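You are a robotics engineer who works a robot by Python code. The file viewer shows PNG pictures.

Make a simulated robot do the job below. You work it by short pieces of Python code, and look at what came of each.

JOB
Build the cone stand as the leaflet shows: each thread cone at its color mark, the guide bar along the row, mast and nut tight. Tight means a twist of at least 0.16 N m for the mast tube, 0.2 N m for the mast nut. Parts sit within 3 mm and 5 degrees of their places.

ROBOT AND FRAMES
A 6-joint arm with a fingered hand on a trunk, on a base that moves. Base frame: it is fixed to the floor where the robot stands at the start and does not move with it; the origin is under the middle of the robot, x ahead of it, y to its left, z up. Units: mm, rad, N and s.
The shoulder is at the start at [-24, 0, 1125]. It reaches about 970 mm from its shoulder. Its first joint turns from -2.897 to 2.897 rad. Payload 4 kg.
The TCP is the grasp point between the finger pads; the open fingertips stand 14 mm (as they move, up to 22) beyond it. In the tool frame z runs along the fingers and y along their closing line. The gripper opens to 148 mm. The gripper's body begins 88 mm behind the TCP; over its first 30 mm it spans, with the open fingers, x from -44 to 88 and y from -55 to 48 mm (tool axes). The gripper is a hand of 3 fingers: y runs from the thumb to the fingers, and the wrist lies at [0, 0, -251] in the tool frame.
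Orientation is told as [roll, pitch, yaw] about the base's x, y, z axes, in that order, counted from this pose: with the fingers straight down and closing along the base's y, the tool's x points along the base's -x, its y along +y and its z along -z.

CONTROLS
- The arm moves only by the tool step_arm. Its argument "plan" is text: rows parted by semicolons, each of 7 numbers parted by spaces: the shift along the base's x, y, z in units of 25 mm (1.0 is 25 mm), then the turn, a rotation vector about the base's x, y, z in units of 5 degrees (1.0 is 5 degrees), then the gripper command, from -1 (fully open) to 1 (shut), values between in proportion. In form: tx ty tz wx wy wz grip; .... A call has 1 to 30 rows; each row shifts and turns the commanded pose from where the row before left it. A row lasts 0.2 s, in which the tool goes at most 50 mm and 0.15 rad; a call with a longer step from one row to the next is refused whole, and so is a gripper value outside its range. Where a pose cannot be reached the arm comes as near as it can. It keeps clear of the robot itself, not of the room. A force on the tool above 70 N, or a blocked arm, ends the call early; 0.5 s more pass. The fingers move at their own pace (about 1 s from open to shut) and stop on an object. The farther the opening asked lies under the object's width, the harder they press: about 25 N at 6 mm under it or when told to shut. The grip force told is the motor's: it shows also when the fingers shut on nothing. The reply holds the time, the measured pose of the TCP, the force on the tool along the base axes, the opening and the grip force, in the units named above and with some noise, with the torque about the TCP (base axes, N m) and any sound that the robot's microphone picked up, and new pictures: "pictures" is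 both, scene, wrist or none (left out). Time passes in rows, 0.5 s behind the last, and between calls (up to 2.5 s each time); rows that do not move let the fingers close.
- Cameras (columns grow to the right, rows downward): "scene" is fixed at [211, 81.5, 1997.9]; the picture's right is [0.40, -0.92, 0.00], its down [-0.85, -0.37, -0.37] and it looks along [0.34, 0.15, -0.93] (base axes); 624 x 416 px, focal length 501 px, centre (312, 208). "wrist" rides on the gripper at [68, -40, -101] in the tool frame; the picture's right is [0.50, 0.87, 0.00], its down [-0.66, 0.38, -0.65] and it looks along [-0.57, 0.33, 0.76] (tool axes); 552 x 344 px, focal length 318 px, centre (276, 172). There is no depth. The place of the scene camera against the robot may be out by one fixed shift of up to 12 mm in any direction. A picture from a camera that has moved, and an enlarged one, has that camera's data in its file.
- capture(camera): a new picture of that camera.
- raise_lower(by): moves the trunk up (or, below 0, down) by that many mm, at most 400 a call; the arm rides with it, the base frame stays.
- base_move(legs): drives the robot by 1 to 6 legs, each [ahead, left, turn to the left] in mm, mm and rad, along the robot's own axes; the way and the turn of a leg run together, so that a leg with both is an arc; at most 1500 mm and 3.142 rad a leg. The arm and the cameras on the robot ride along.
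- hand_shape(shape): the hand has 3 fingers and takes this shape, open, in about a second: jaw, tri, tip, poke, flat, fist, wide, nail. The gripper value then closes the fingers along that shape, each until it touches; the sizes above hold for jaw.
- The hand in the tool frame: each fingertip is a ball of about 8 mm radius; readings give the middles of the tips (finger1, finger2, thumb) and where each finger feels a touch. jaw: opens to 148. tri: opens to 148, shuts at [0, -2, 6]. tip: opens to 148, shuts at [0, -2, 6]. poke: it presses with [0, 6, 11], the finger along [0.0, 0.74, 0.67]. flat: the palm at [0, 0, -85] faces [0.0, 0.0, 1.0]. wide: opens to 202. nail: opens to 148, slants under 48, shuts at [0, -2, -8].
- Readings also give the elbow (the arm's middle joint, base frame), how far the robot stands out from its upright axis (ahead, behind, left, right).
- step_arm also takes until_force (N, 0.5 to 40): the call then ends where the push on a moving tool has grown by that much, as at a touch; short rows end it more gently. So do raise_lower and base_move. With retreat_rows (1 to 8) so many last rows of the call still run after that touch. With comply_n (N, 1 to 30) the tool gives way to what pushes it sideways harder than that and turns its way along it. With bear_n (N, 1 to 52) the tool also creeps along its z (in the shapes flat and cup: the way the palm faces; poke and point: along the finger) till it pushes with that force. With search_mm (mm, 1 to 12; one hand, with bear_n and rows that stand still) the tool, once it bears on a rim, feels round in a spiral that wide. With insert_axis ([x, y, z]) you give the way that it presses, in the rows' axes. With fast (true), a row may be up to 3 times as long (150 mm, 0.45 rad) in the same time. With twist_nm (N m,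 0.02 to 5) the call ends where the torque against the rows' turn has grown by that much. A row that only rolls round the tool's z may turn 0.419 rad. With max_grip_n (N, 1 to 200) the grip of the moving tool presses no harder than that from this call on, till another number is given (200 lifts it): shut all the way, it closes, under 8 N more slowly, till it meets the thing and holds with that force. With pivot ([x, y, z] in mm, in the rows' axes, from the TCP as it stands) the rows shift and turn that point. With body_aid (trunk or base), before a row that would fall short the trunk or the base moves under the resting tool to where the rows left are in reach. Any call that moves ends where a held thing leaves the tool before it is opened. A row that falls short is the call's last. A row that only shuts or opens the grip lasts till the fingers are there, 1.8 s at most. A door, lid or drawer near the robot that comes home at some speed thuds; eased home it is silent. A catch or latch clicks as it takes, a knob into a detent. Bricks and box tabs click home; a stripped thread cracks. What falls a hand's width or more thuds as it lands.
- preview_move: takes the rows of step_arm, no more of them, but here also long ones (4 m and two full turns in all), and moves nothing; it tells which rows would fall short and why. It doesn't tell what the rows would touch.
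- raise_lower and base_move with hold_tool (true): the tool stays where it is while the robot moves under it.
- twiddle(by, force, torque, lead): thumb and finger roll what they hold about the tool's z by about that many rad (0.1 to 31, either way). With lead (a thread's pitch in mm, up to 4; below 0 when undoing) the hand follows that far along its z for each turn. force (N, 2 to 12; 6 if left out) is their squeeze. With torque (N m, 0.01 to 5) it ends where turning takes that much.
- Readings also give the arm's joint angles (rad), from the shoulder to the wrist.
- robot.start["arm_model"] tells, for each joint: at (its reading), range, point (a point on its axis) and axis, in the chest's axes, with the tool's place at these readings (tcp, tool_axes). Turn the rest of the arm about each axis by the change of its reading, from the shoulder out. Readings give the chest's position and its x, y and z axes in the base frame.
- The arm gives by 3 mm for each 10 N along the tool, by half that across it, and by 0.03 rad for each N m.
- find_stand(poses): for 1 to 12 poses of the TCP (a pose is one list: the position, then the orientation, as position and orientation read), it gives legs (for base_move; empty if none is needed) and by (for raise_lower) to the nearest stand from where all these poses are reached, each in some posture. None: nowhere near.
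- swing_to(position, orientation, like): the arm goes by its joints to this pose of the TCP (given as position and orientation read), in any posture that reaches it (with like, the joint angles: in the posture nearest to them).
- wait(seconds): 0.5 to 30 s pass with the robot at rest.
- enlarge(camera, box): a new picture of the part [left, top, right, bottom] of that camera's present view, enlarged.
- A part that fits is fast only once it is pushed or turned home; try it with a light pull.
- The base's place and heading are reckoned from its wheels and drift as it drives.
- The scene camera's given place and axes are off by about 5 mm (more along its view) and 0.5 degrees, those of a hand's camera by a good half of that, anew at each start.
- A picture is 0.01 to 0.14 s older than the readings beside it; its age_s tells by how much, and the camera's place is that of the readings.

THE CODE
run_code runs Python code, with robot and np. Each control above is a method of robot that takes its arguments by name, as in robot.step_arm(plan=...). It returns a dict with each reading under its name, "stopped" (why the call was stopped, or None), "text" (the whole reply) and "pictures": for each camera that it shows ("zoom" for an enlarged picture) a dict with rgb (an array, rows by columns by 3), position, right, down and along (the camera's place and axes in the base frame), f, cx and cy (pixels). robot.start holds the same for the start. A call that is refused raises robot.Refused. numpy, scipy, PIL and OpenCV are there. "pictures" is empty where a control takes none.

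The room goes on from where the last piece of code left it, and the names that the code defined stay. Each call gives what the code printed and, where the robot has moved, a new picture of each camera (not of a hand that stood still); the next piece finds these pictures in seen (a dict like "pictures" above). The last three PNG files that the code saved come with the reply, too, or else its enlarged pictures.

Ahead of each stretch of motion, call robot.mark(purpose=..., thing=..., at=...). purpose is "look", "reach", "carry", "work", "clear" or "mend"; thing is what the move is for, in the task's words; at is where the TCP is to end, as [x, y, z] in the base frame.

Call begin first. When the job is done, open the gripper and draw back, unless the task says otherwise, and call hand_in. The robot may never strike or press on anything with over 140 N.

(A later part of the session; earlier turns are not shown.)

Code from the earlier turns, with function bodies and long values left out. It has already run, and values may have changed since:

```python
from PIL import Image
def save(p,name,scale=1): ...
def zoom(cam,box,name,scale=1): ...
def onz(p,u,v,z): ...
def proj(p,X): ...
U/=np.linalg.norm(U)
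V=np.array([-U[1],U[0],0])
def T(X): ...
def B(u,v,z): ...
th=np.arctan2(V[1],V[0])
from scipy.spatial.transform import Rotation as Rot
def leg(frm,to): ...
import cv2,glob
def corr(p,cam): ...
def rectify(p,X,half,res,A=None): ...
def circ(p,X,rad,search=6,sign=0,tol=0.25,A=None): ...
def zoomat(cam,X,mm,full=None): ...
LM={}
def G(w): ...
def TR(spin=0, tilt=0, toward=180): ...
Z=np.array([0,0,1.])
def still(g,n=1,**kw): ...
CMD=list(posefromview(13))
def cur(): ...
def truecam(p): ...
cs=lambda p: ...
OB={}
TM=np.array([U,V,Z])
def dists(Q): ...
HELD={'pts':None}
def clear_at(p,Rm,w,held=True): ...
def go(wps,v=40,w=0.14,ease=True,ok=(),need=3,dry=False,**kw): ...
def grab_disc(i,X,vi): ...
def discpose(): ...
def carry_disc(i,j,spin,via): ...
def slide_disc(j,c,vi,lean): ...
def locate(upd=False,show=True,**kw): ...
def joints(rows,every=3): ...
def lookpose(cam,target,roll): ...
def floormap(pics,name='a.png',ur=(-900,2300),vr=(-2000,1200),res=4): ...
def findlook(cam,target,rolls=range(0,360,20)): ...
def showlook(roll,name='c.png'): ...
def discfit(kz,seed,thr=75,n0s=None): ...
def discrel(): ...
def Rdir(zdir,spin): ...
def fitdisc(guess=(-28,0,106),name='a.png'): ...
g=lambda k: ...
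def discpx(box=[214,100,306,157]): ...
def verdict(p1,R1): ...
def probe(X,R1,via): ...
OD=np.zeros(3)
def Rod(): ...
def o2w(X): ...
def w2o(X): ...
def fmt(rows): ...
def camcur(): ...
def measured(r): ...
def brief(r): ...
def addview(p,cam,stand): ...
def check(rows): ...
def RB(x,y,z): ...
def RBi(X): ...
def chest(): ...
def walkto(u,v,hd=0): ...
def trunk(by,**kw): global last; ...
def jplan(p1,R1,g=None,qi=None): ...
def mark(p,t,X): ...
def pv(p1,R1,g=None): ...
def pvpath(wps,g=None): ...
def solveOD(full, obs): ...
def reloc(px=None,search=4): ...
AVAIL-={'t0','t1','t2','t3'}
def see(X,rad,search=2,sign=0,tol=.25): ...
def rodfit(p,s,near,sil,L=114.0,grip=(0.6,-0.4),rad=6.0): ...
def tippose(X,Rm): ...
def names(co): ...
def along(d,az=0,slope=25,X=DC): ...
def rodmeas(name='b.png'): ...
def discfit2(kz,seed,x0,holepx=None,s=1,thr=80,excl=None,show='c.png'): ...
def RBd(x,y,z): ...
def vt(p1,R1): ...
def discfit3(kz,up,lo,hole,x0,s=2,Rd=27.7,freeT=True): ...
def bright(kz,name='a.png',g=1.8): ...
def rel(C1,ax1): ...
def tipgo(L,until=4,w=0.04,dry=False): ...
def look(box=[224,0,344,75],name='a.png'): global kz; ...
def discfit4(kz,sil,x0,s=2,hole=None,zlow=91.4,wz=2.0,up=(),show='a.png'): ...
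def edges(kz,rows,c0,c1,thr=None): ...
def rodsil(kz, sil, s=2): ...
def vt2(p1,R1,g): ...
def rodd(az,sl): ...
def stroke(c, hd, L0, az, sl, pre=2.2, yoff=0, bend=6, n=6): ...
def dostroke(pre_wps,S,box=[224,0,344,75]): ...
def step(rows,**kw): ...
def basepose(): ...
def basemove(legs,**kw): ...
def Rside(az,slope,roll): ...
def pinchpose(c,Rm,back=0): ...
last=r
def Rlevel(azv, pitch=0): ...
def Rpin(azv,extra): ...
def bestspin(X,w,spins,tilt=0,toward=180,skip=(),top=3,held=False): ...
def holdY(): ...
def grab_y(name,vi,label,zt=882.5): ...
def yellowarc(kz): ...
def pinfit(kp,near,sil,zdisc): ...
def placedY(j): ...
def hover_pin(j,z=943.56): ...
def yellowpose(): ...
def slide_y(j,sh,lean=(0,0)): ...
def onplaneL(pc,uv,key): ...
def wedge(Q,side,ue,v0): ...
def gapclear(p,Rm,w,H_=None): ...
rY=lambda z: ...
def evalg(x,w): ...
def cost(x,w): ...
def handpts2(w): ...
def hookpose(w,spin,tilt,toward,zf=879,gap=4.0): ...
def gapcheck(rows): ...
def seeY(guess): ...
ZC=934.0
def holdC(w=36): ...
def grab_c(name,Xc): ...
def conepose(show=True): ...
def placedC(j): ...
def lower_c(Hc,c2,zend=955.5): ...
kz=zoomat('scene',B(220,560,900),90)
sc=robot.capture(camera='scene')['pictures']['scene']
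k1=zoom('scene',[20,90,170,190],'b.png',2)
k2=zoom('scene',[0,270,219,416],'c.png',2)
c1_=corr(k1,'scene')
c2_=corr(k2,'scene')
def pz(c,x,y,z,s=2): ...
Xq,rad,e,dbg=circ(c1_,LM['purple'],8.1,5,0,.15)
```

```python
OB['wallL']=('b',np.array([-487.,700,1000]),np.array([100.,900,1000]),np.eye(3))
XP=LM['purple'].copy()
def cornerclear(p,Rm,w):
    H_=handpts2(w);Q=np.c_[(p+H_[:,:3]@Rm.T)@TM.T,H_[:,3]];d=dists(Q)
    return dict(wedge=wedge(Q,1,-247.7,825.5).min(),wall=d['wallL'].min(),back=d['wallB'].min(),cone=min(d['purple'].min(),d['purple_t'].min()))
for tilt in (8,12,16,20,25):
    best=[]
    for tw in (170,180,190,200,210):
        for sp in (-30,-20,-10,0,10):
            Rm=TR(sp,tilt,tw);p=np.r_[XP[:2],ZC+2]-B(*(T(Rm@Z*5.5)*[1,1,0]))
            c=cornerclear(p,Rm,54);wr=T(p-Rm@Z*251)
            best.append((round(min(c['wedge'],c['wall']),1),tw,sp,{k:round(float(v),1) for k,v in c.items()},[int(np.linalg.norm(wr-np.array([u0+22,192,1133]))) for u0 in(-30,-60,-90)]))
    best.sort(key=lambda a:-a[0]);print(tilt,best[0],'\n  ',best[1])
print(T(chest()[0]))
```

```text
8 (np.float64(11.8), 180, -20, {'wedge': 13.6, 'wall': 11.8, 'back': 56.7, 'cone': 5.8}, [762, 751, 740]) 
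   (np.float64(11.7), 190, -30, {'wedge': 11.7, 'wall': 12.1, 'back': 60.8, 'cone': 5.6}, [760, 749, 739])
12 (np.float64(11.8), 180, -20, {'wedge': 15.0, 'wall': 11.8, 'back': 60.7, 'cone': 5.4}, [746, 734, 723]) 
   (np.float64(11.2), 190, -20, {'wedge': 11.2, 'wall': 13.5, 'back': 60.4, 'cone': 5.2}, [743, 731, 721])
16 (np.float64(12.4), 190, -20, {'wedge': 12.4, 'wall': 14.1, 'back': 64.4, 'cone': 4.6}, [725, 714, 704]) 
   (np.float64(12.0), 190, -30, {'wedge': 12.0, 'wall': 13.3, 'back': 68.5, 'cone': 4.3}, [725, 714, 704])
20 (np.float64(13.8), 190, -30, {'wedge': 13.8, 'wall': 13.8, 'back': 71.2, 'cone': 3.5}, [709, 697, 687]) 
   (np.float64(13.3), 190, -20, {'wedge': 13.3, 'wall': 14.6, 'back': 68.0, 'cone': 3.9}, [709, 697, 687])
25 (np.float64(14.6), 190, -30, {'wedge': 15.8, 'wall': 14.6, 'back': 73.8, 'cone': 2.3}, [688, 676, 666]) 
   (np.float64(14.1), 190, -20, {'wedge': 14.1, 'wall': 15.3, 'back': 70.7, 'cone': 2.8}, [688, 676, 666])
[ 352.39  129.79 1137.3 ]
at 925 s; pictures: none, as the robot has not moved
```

```python
k3=zoom('scene',[330,300,504,416],'a.png',2);c3=corr(k3,'scene')
scc=corr(sc,'scene');b=basepose()
def torobot(X):
    d=X[:2]-b[:2];c,s=np.cos(b[2]),np.sin(b[2]);return np.array([c*d[0]+s*d[1],-s*d[0]+c*d[1]]).round()
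for z in (30,80,130):
    print(z,[(T(onz(scc,x,y,z))[:2].round(),torobot(onz(scc,x,y,z))) for x,y in ((354,384),(358,356),(386,358),(386,390))])
print(robot.start['stands out'],robot.start['text'][:1500])
print(robot.find_stand(poses=[list(w2o(np.r_[XP[:2],ZC]))+[0.3,0,0]]))
import glob;print(glob.glob('*.png'))
```

```text
30 [(array([241., 250.]), array([ 93., -75.])), (array([286., 341.]), array([  82., -175.])), (array([385., 306.]), array([ -23., -177.])), (array([349., 198.]), array([-26., -63.]))]
80 [(array([237., 249.]), array([ 96., -72.])), (array([281., 337.]), array([  86., -170.])), (array([377., 303.]), array([ -17., -171.])), (array([342., 198.]), array([-19., -61.]))]
130 [(array([233., 247.]), array([100., -69.])), (array([275., 334.]), array([  90., -165.])), (array([370., 300.]), array([ -10., -166.])), (array([335., 198.]), array([-13., -59.]))]
[417.0, 278.0, 345.0, 260.0] clock: 0.0
position: [334.2, 86.0, 1168.2]
orientation: [-0.001, 0.0, 0.0]
force: [-0.2, -0.2, -0.6]
wrist_torque: [0.0, -0.04, 0.01]
grip_width: 148.1
finger_force: 0.0
shape: jaw
fingertips: [[71.3, 41.0, 6.0], [-70.9, 40.9, 5.9], [-0.1, -82.0, 6.1]]
joint angles: [-0.267, -0.147, 0.0, 1.936, -0.037, 1.223, -1.293]
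elbow: [8.1, -4.7, 1498.3]
trunk travel left (down, up): [-275.0, 42.0]
robot x, y, heading: [0.5, 1.8, -0.002]
stands out: [417.0, 278.0, 345.0, 260.0]
chest position: [-53.2, -0.6, 1129.6]
chest axes: [[0.9912, 0.0, -0.1322], [0.0, 1.0, 0.0], [0.1322, 0.0, 0.9912]]
{'stopped': None, 'text': 'legs: [[375.0, -75.0, 0.0], [0.0, 0.0, -0.524]]\nby: 0.0', 'legs': [[375.0, -75.0, 0.0], [0.0, 0.0, -0.524]], 'by': 0.0, 'pictures': {}}
['a.png', 'c.png', 'p.png', 'z.png', 'm.png', 'b.png']
at 925 s; pictures: scene, wrist, a.png
```

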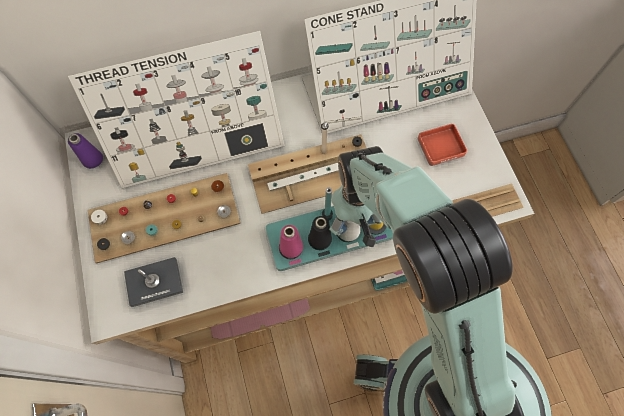

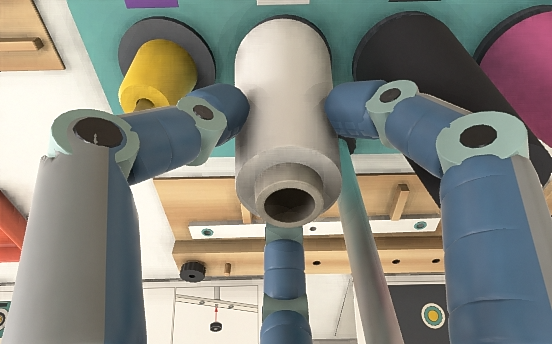

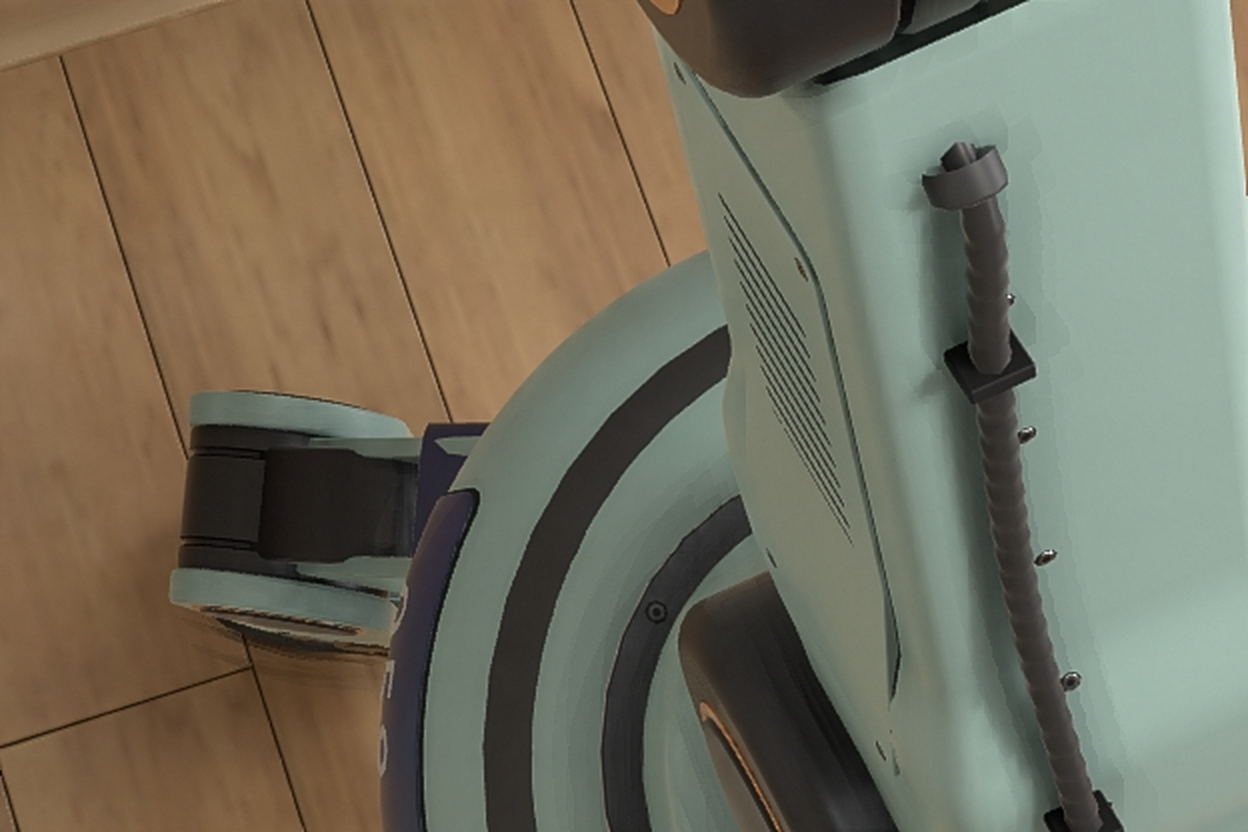

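```python
print(sorted(AVAIL))
for k in sorted(LM): print(k,T(LM[k]).round(1),end='; ')
print()
print(OD)
```

```text
['b1', 'b2', 'b3', 'b4', 'bc', 'purple']
b1 [122.8 728.2 862.2]; b2 [192.7 731.  862.2]; b3 [262.6 733.7 862.2]; b4 [332.5 736.5 862.2]; bc [227.6 732.5 861.9]; black [440.9 712.9 963.8]; d0 [441.3 537.5 867.8]; d1 [512.1 538.1 867.8]; d2 [585.2 539.9 867.8]; d3 [662.7 544.4 867.8]; h0 [119.1 557.2 871.9]; h1 [189.1 558.3 871.8]; h2 [259.  559.5 871.8]; h3 [329.  560.7 871.9]; nut [351.3 779.9 885. ]; p0 [ 95.6 776.  945.5]; p1 [137.9 777.9 943.7]; p2 [179.7 777.1 946. ]; p3 [221.6 777.6 946.2]; pink [ -1.5 615.4 963.8]; purple [-308.5  926.4  963.8]; stud [223.3 610.9 885.1]; t0 [117.4 558.5 943.6]; t1 [189.3 559.6 943.5]; t2 [259.6 561.3 943.5]; t3 [329.  562.1 943.6]; tube [ 314.9  778.3 1023.7]; um [ 263.7  779.7 1008.9]; white [-90.4 567.8 963.8]; y0 [  8.9 538.9 893.9]; y1 [423.6 637.6 893.9]; y2 [652.8 722.9 893.9]; y3 [217.7 914.3 893.9]; 
[ 8.02 -7.42 -0.01]
at 925 s; pictures: none, as the robot has not moved
```

```python
placedC(2);p,Rm=cur()
RP=TR(-22,20,190)
wps=[(p+Z*16,None,G(48),14),(p+B(2,0,52),None,G(50),28),(B(255,552,1065),None,G(54)),(B(150,640,1105),RP,G(60))]
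rows=go(wps,dry=True);print(check(rows))
mark('clear','white thread cone',p+Z*52)
r=still(G(48))
mark('reach','purple thread cone',np.r_[XP[:2],ZC])
r=go(wps,ok=('C2',))
print(leg(basepose(),list(B(-60,195,0)[:2])+[basepose()[2]]),r['stands out'])
```

```text
9 rows; near: {'C2': (-14.4, 0), 'C2t': (6.2, 0), 'pin2': (6.3, 0), 'C1': (9.4, 1), 'mast': (14.0, 1), 'C1t': (14.1, 1)}
every row is in reach
t 926.5 uvz [260.54 557.09 958.52] ori [ 0.97 -0.57  0.91] F [-0.14 -0.01 -1.2 ] M [0.013, 0.015, -0.02] w 48.7 ff 0.0 j7 -1.084  
   > mean force: [-0.02, 0.08, 0.45]
   > joints allow a turn about the tool's z of: [4.014, -1.92]
   cmd [260.08 557.48 958.69]
9 rows; near: {'C2': (-0.2, 0), 'C1': (7.0, 0), 'C2t': (9.8, 2), 'C1t': (11.8, 0), 'mast': (13.9, 0)}
t 928.8 uvz [ 150.58  639.93 1103.6 ] ori [ 18.85  -9.68 -23.04] F [-0.09 -0.58  0.3 ] M [0.04, 0.032, 0.04] w 59.0 ff 0.0 j7 -0.365  
   > joints allow a turn about the tool's z of: [3.316, -2.618]
   cmd [ 150.  640. 1105.]
[356.62482121159644, 80.84182373669502, 0.0] [374.0, 272.0, 345.0, 468.0]
at 929 s; pictures: scene, wrist
```

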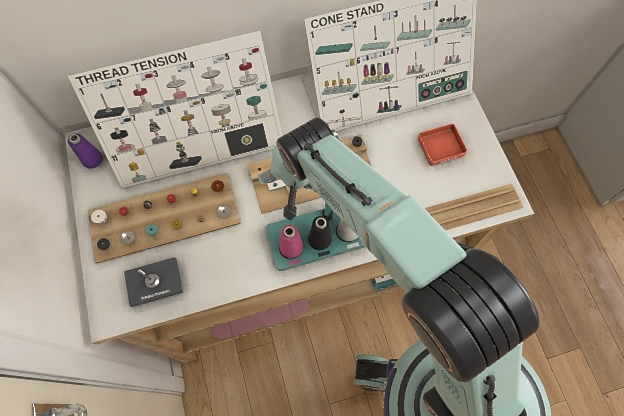

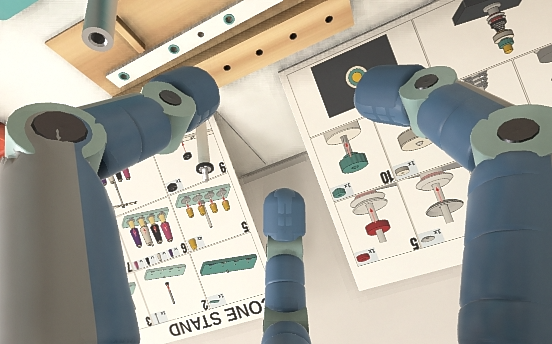

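```python
r=walkto(-60,195,np.degrees(basepose()[2]-th));print(r['stopped'],r['text'][:300])
w_=robot.capture(camera='wrist')['pictures']['wrist'];save(w_,'a.png',2)
tc=corr(truecam(w_),'wrist');print(proj(tc,XP),proj(tc,B(-245.4,825.3,852)),T(cur()[0]))
```

```text
t 931.5 uvz [-214.42  688.78 1102.99] ori [ 18.85  -9.68 -23.04] F [-0.14  0.77 -0.2 ] M [-0.019, -0.023, 0.0] w 59.1 ff 0.1 j7 -0.368  
   cmd [-214.42  688.78 1102.99]
robot [-64.38 199.5 ] 69.7 [374.0, 272.0, 345.0, 468.0]
None clock: 931.5
position: [378.5, 610.3, 1101.5]
orientation: [0.329, -0.169, -0.229]
force: [0.5, 0.6, -0.2]
wrist_torque: [-0.03, 0.0, 0.0]
grip_width: 59.1
finger_force: 0.1
shape: jaw
fingertips: [[32.9, 18.8, 5.6], [-33.6, 19.4, 6.8], [0.5, -37.9, 6.4]]
joint angles: [0.906, 0.164, 0.0, 1.887, 0.0
[399.59 123.52] [303.47  19.69] [-214.42  688.78 1102.99]
at 932 s; pictures: scene, wrist, a.png
```

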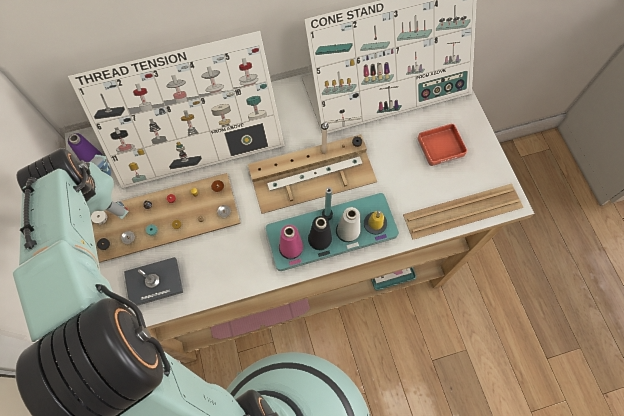

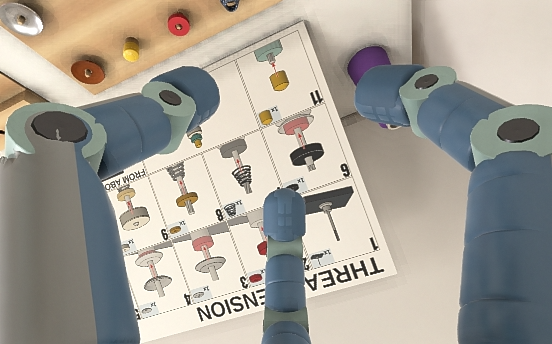

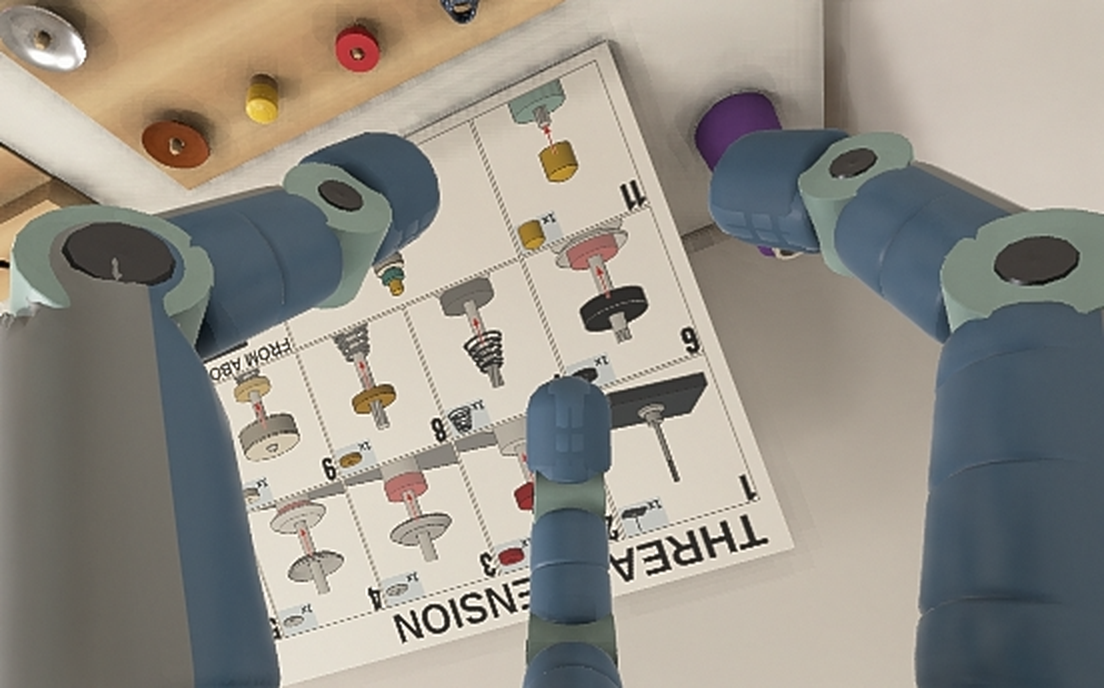

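```python
ca_,sa_=np.cos(np.radians(0.82)),np.sin(np.radians(0.82))
eU=B(ca_,sa_,0);eN=B(-sa_,ca_,0);eW=(eN*0.553+Z)/np.hypot(0.553,1);O_=B(-246.9,825.7,856)
ks=corr(robot.enlarge(camera='scene',box=[60,25,300,185])['pictures']['zoom'],'scene')
Xm=O_+eU*130+eW*150
im1,n1=rectify(ks,Xm,170,0.5,(eU,eW));kw_=robot.enlarge(camera='wrist',box=[0,0,552,344])['pictures']['zoom']
im2,n2=rectify(corr(truecam(w_),'wrist'),Xm,170,0.5,(eU,eW))
Image.fromarray(np.hstack([im1,im2])).save('a.png')
```

```text
at 932 s; pictures: a.png
```

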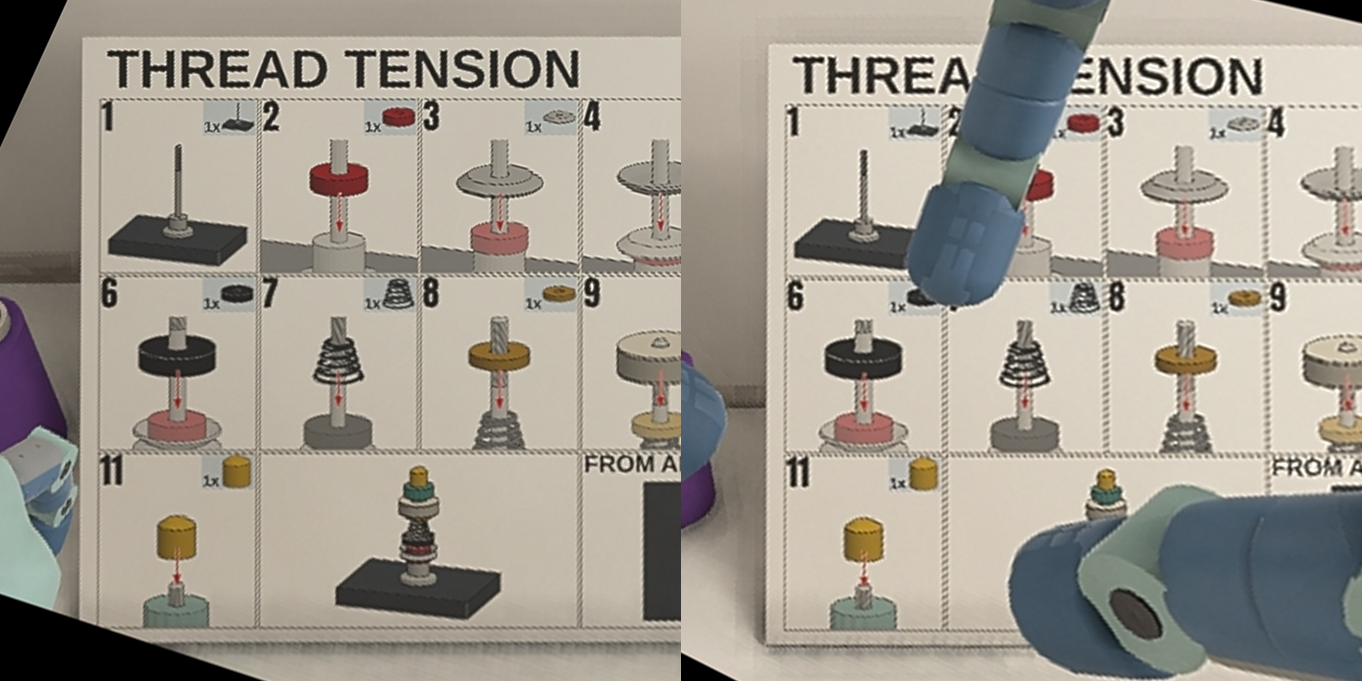

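```python
g1=cv2.cvtColor(im1,cv2.COLOR_RGB2GRAY);g2=cv2.cvtColor(im2,cv2.COLOR_RGB2GRAY);tc=corr(truecam(w_),'wrist');px={}
for i,(x,y) in enumerate([(150,75),(520,80),(500,190),(177,365),(338,370),(500,365),(177,550),(230,480),(140,235)]):
    t=g1[y-32:y+32,x-32:x+32];s=cv2.matchTemplate(g2[y-52:y+52,x-52:x+52],t,cv2.TM_CCOEFF_NORMED);k=np.unravel_index(s.argmax(),s.shape)
    dx,dy=k[1]-20,k[0]-20;print(x,y,dx,dy,s.max().round(2))
    if s.max()>0.75:
        LM[f'f{i}']=Xm+eU*(x-n1)*0.5-eW*(y-n1)*0.5;X2=Xm+eU*(x+dx-n1)*0.5-eW*(y+dy-n1)*0.5;px[f'f{i}']=proj(tc,X2)
solveOD(w_,[(k,np.array([(u-w_['cx'])/w_['f'],(v-w_['cy'])/w_['f']])) for k,(u,v) in px.items()])
print(T(chest()[0]))
PG=np.r_[XP[:2],ZC+2]-B(*(T(RP@Z*5.5)*[1,1,0]));print(T(PG),cornerclear(PG,RP,54))
hov=PG+B(2,-16,52)
wps=[(B(-280,830,1040),RP,G(58)),(hov,RP,G(58),22)]
rows=go(wps,dry=True);print(check(rows));print(pvpath([(hov,RP),(PG+Z*36,RP),(PG,RP)]))
for q in (hov,PG+Z*40,PG+Z*20,PG): print({k:round(float(v),1) for k,v in cornerclear(q,RP,56).items()})
```

```text
150 75 4 6 0.95
520 80 3 7 0.94
500 190 4 6 0.88
177 365 5 3 0.99
338 370 5 3 0.97
500 365 6 4 0.96
177 550 6 2 0.98
230 480 6 2 0.91
140 235 5 4 0.99
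OD [8.01 0.69] -0.75 res 1.092 tcp [-217.3   687.12 1105.67] robot [-66.59 198.35] 69.7
[ -15.98  176.08 1137.8 ]
[-308.17  924.57  936.  ] {'wedge': np.float64(13.267416286698793), 'wall': np.float64(14.323875028799762), 'back': np.float64(68.50249202802634), 'cone': np.float64(3.7732386348808156)}
10 rows; near: {'wallL': (9.3, 9)}
every row is in reach
every row is in reach
{'wedge': 23.9, 'wall': 15.8, 'back': 83.8, 'cone': 22.8}
{'wedge': 23.3, 'wall': 13.8, 'back': 67.8, 'cone': 8.3}
{'wedge': 19.6, 'wall': 13.8, 'back': 67.8, 'cone': 6.4}
{'wedge': 13.3, 'wall': 13.8, 'back': 67.8, 'cone': 4.7}
at 932 s; pictures: scene, wrist
```

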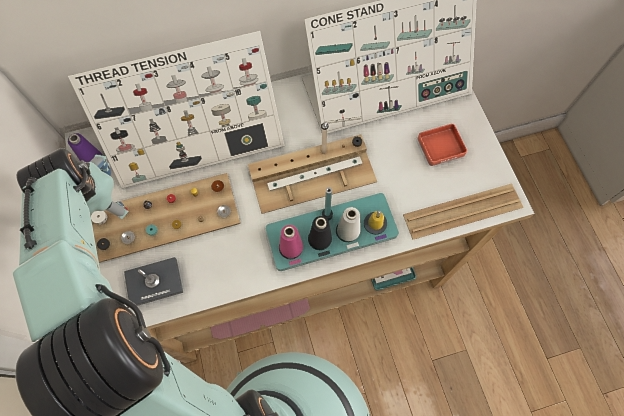

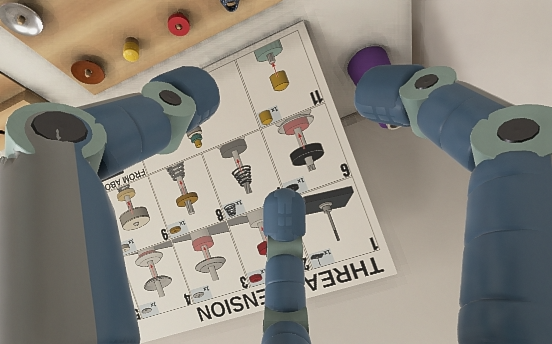

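```python
hov=PG+B(4,-14,52)
wps=[(B(-278,825,1045),RP,G(58)),(hov,RP,G(56),22)]
mark('reach','purple thread cone',PG)
r=go(wps)
Xc,rad,e,dbg=see(XP,8.15,8,0,tol=.15);print(T(Xc),rad,e);Image.fromarray(dbg).save('p.png')
Xc2,rad,e,dbg=see(XP,11,8,0,tol=.15);print(T(Xc2),rad,e)
w_=robot.capture(camera='wrist')['pictures']['wrist'];save(w_,'a.png',2);print(r['elbow'],r['joint angles'])
```

```text
10 rows; near: {'wallL': (11.8, 9), 'leafL': (14.6, 8)}
t 934.0 uvz [-304.08  910.24  984.33] ori [ 17.99  -9.4  -22.99] F [-0.26 -0.31  0.5 ] M [-0.021, -0.009, 0.01] w 55.5 ff 0.0 j7 -0.302  
   > joints allow a turn about the tool's z of: [3.316, -2.618]
   cmd [-304.17  910.57  988.  ]
[-309.64  926.85  963.82] 8.508277916175969 0.013945137433026965
[-309.63  926.36  963.82] 11.468671277579611 0.10880583594427819
[260.2, 460.5, 1283.6] [0.871, 0.969, 0.0, 0.827, 0.03, 0.92, -0.302]
at 934 s; pictures: scene, wrist, p.png, a.png
```

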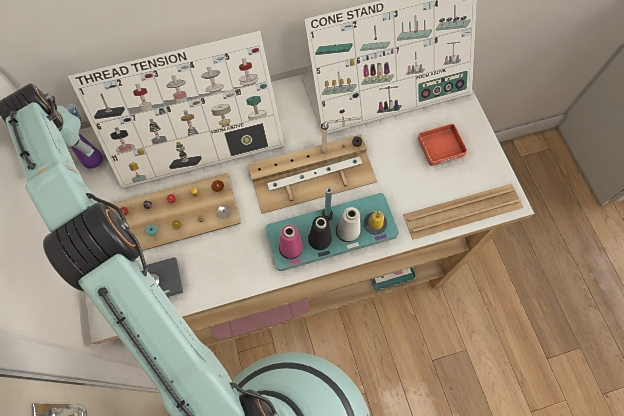

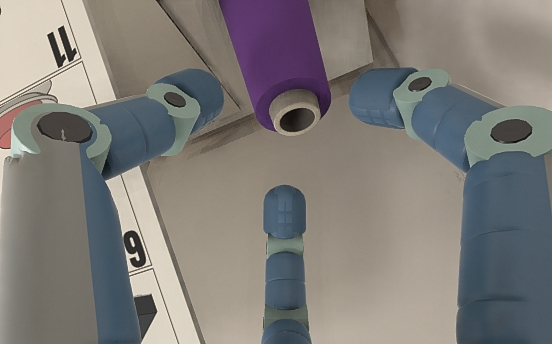

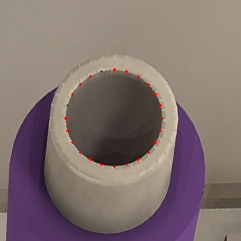

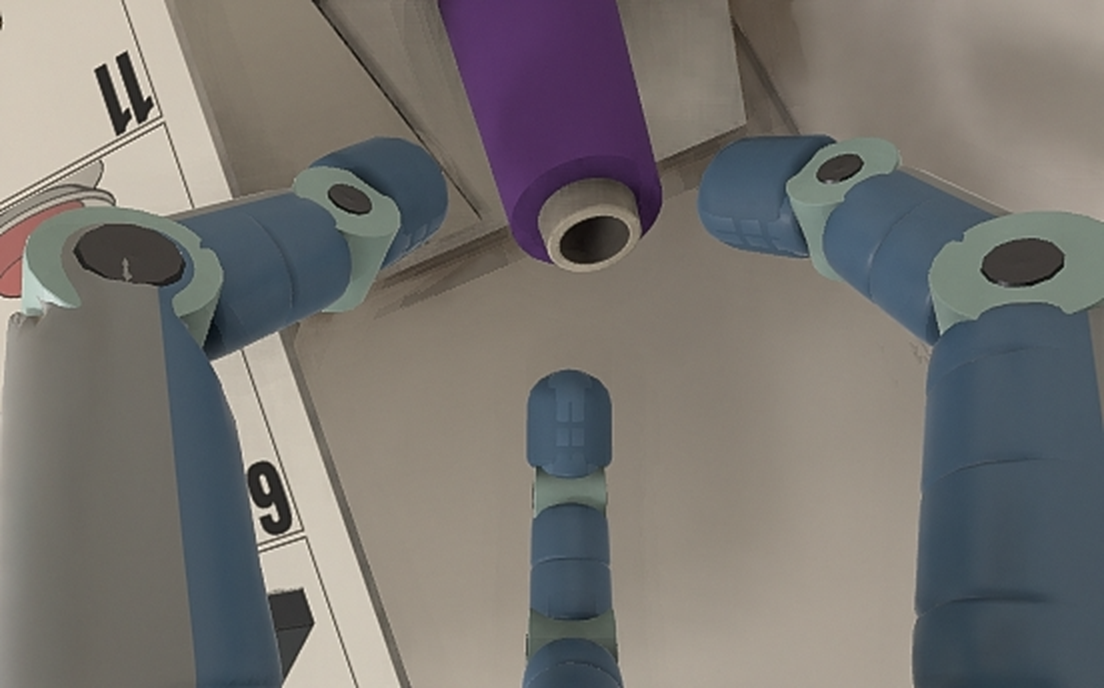

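```python
CMD[:]=measured(last);print(T(CMD[0]))
Xc,rad,e,dbg=see(XP,8.15,8,0,tol=.15);print(T(Xc),rad,e)
w_=robot.capture(camera='wrist')['pictures']['wrist'];tc=corr(truecam(w_),'wrist');o=tc['position'];Xr=o+(Xc-o)*8.25/rad;print('by size',T(Xr))
# the silhouette's middle lower down, and the table's corner
for nm,(x,y,z) in dict(corner=(746,125,852),wedgeback=(480,222,852)).items(): print(nm,T(onz(tc,x/2,y/2,z)))
print('wedge foot line',T(onz(tc,313/2,1,852)))
print(T(cur()[1]@Z),T(RP@Z))
```

```text
[-304.08  910.24  984.33]
[-310.    922.24  963.82] 8.207936278594268 0.010273446810717301
by size [-309.92  922.82  963.34]
corner [-373.28 1023.65  852.  ]
wedgeback [-249.41 1015.66  852.  ]
wedge foot line [-249.08  900.17  852.  ]
[-0.06  0.34 -0.94] [-0.06  0.34 -0.94]
at 934 s; pictures: 3921_zoom.png
```

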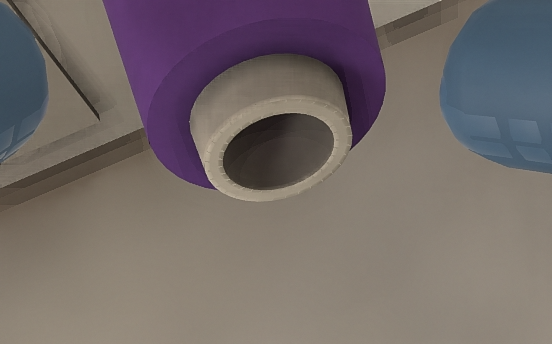

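```python
XP2=B(-310.0,922.5,963.8);PG2=np.r_[XP2[:2],ZC+2]-B(*(T(RP@Z*5.5)*[1,1,0]))
OB.pop('purple');OB.pop('purple_t');AVAIL.discard('purple')
mark('reach','purple thread cone',PG2)
r=go([(PG2+Z*36,RP,G(56),10),(PG2,RP,G(54),12)],until_force=3,need=1,ok=('leafL',),ease=False)
w_=robot.capture(camera='wrist')['pictures']['wrist'];save(w_,'a.png',2)
if not r['stopped']:
    r=still(1,max_grip_n=14);print(r['fingertips'])
    w_=robot.capture(camera='wrist')['pictures']['wrist'];save(w_,'b.png',2)
```

```text
5 rows; near: {'wallL': (6.4, 1)}
t 936.6 uvz [-311.2   920.12  936.59] ori [ 17.65  -9.05 -22.58] F [ 0.86 -0.07 -0.5 ] M [0.033, 0.024, 0.0] w 53.3 ff 0.1 j7 -0.307  
   > joints allow a turn about the tool's z of: [3.316, -2.618]
   cmd [-309.67  920.65  936.  ]
t 937.7 uvz [-311.41  920.01  936.55] ori [ 17.65  -9.05 -22.58] F [-0.5   0.03  0.5 ] M [-0.05, 0.003, 0.0] w 38.2 ff 9.8 j7 -0.307  
   > mean force: [0.03, -0.3, -0.15]
   > touch: [[18.2, 8.7, 5.5], [-17.8, 11.8, 4.6], [-0.7, -22.1, 8.4]]
   > joints allow a turn about the tool's z of: [3.316, -2.618]
   cmd [-309.67  920.65  936.  ]
[[21.2, 11.5, 6.0], [-23.7, 13.8, 6.3], [-0.3, -26.3, 6.1]]
at 938 s; pictures: scene, wrist, a.png, b.png
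```

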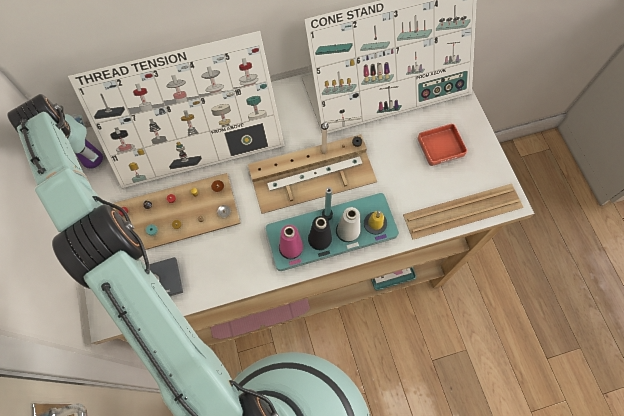

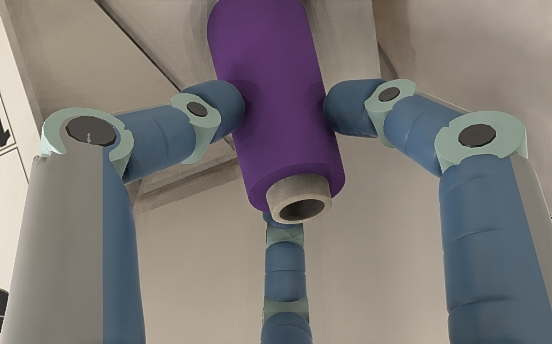

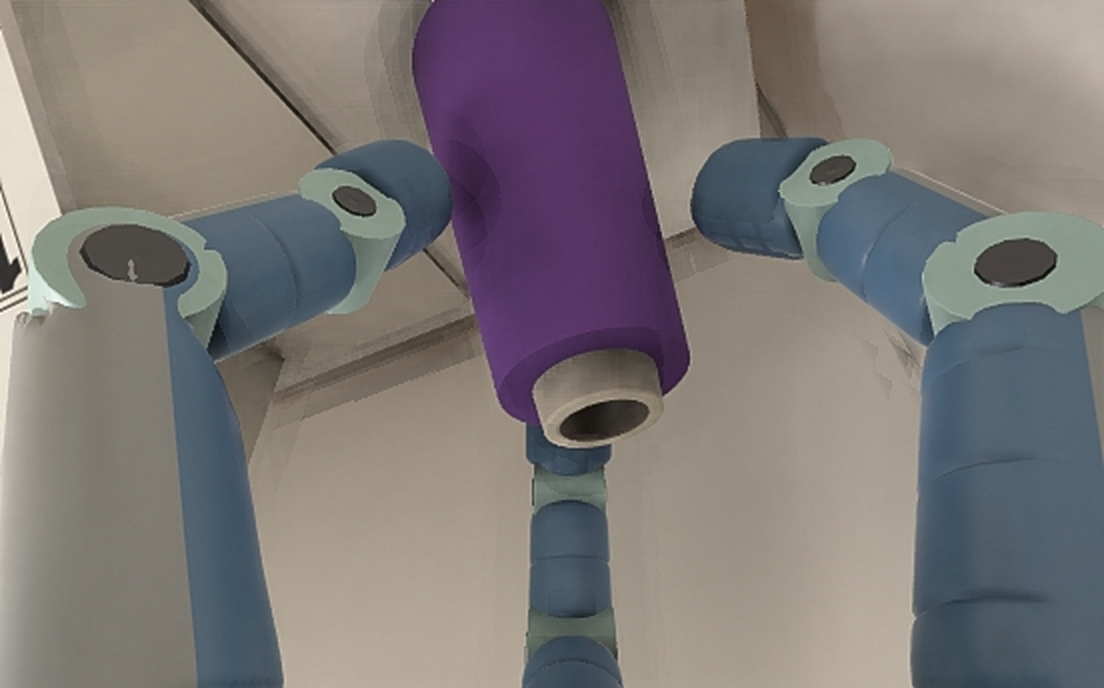

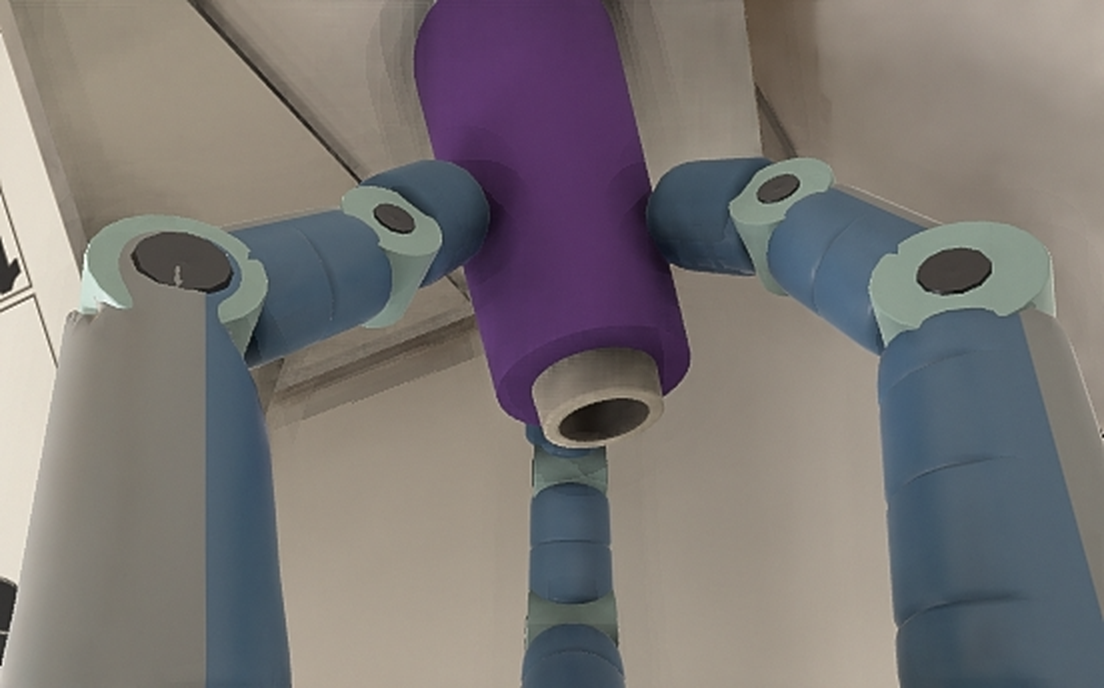

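```python
p,Rm=cur()
Xc,rad,e,dbg=see(XP2,8.2,5,0,tol=.15);print(T(Xc),rad,e)
CT=Rm.T@(Xc-p);CA=Rm.T@(-Z);print('top in tool',CT,'axis',CA)
REFP=robot.enlarge(camera='wrist',box=[150,0,426,240])['pictures']['zoom'];save(REFP,'a.png',1)
tt=np.linspace(0,2*np.pi,16,endpoint=False);e1_=Rm.T@U;e2_=Rm.T@V
HELD['w']=38;HELD['pts']=np.array([np.r_[CT+CA*(111.8-2-k)+(25-k*9/104)*(np.cos(a)*e1_+np.sin(a)*e2_),2] for k in (0,12,24,36,48,60,72,84,100) for a in tt])
RZ=lambda d:Rot.from_rotvec([0,0,np.radians(d)]).as_matrix()
R3=RZ(35)@Rm;H3=B(329.0,560.7,0);hv=H3+Z*(954+111.8)-R3@CT;print(T(hv))
wps=[(p+B(1,-3,14),None,1,12),(p+B(12,-70,60),None,1,30),(B(-200,740,1060),RZ(5)@Rm,1),(B(20,590,1095),RZ(18)@Rm,1),(B(180,540,1096),RZ(30)@Rm,1),(B(300,552,1090),R3,1),(hv,R3,1,20)]
rows=go(wps,dry=True);print(check(rows))
print(clear_at(H3+Z*(877+111.8)-R3@CT,R3,50))
```

```text
[-310.08  920.5   963.8 ] 8.226606847570208 0.096086584555683
top in tool [ -4.06   8.53 -26.15] axis [ 0.16 -0.3   0.94]
[ 329.25  561.05 1038.  ]
26 rows; near: {'table': (2.7, 0), 'wallL': (11.4, 0)}
every row is in reach
{'leafL': 284.8222445785074, 'leafR': 245.45286558672845, 'wallL': 669.6488011247507, 'wallB': 420.5798158395281, 'table': 25.00000042184945, 'plate': 5.00000042184945, 'rack': 170.75217904893276, 'scrap': 179.8238551745241, 'mast': 81.48027865485732, 'knob': 76.76565808471268, 'nut': 180.45455448657822, 'pin0': 168.6261598764323, 'tension': 480.04926954286026, 'pin1': 101.86044430907488, 'pin2': 36.28259845493003, 'pin3': 13.785405679196764, 'disc3': 4.218494495944469e-07, 'disc2': 16.087486705237293, 'disc1': 85.79729573138216, 'um': 166.35187435479546, 'umc': 164.20732689810447, 'disc0': 155.73445506832363, 'Y0': 164.8163589321386, 'Y3': 5.1681894033786335, 'Y2': 25.86704914083024, 'Y1': 95.66498925530222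, 'C1': 83.38577220316968, 'C1t': 90.6608547467855, 'C0': 151.2964207291362, 'C0t': 158.09007530688527, 'C2': 16.849649869310934, 'C2t': 28.678453155052004}
at 938 s; pictures: scene, wrist, a.png
```

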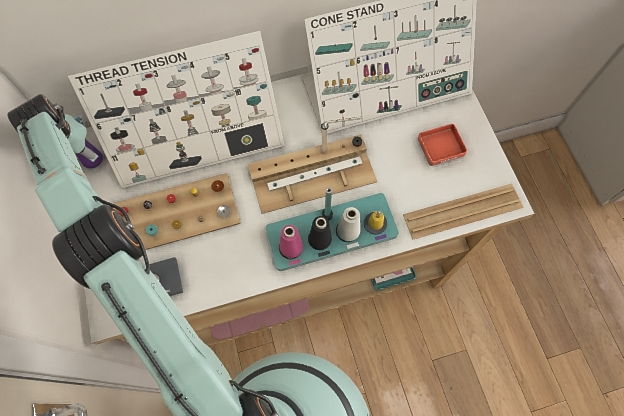

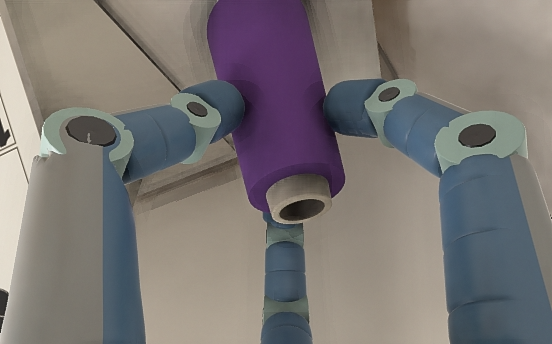

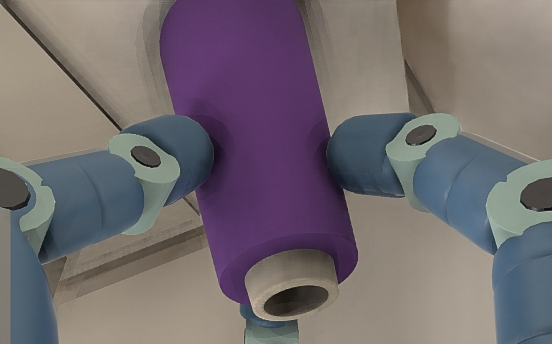

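```python
mark('carry','purple thread cone',H3+Z*961)
r=go(wps[:2],ok=('table',))
kz=robot.enlarge(camera='wrist',box=[150,0,426,240])['pictures']['zoom']
Image.fromarray(np.hstack([REFP['rgb'],kz['rgb']]).astype(np.uint8)).save('a.png')
```

```text
5 rows; near: {'table': (2.6, 0), 'wallL': (11.4, 0)}
t 939.1 uvz [-299.32  851.41  997.26] ori [ 17.93  -9.05 -22.47] F [-0.81 -0.5  -1.  ] M [0.009, -0.021, -0.02] w 37.5 ff 13.9 j7 -0.297  
   > touch: [[18.9, 9.4, 6.3], [-17.6, 12.0, 5.1], [-0.6, -22.3, 8.3]]
   > joints allow a turn about the tool's z of: [3.316, -2.618]
   cmd [-297.67  850.65  996.  ]
at 939 s; pictures: scene, wrist, a.png
```

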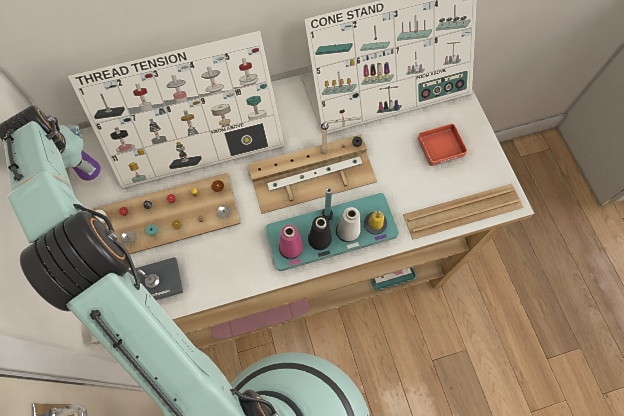

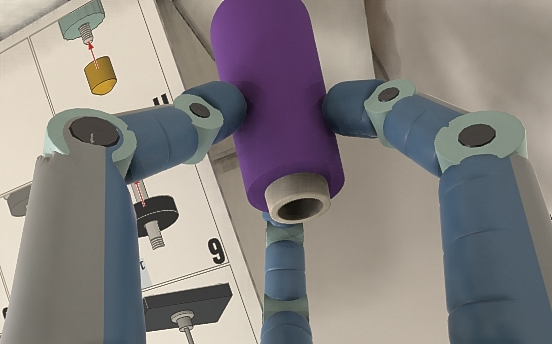

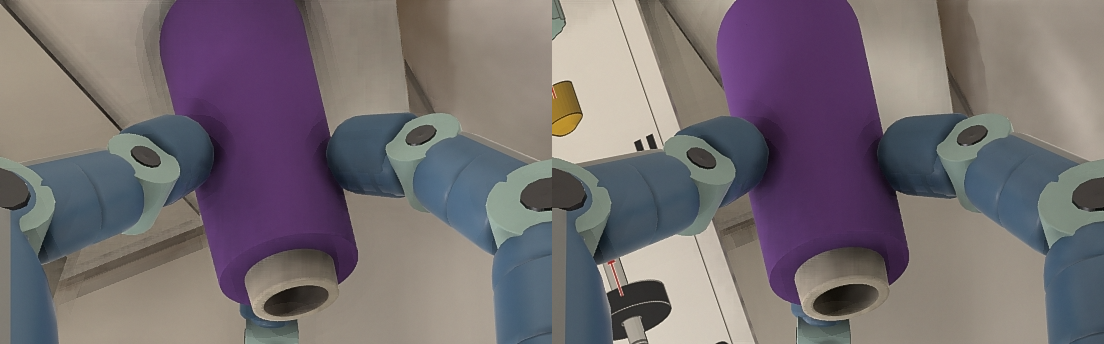

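```python
hv2=hv+Z*6
r=go([(B(-200,740,1062),RZ(5)@Rm,1),(B(20,590,1097),RZ(18)@Rm,1),(B(180,540,1098),RZ(30)@Rm,1),(B(300,552,1092),R3,1),(hv2,R3,1,20)],need=10)
w_=robot.capture(camera='wrist')['pictures']['wrist'];save(w_,'a.png',2)
kz=zoomat('scene',B(320,560,950),90);save(kz,'b.png',1.5)
```

```text
22 rows; near: {}
t 943.9 uvz [ 330.78  560.52 1043.88] ori [17.65 -9.28 12.59] F [ 0.99  0.09 -0.6 ] M [-0.022, 0.005, 0.01] w 37.0 ff 14.2 j7 -2.503  
   > touch: [[16.9, 8.2, 7.0], [-18.3, 10.9, 4.7], [-0.9, -21.6, 7.0]]
   > joints allow a turn about the tool's z of: [5.411, -0.524]
   cmd [ 329.25  561.05 1044.  ]
at 944 s; pictures: scene, wrist, a.png, b.png
```

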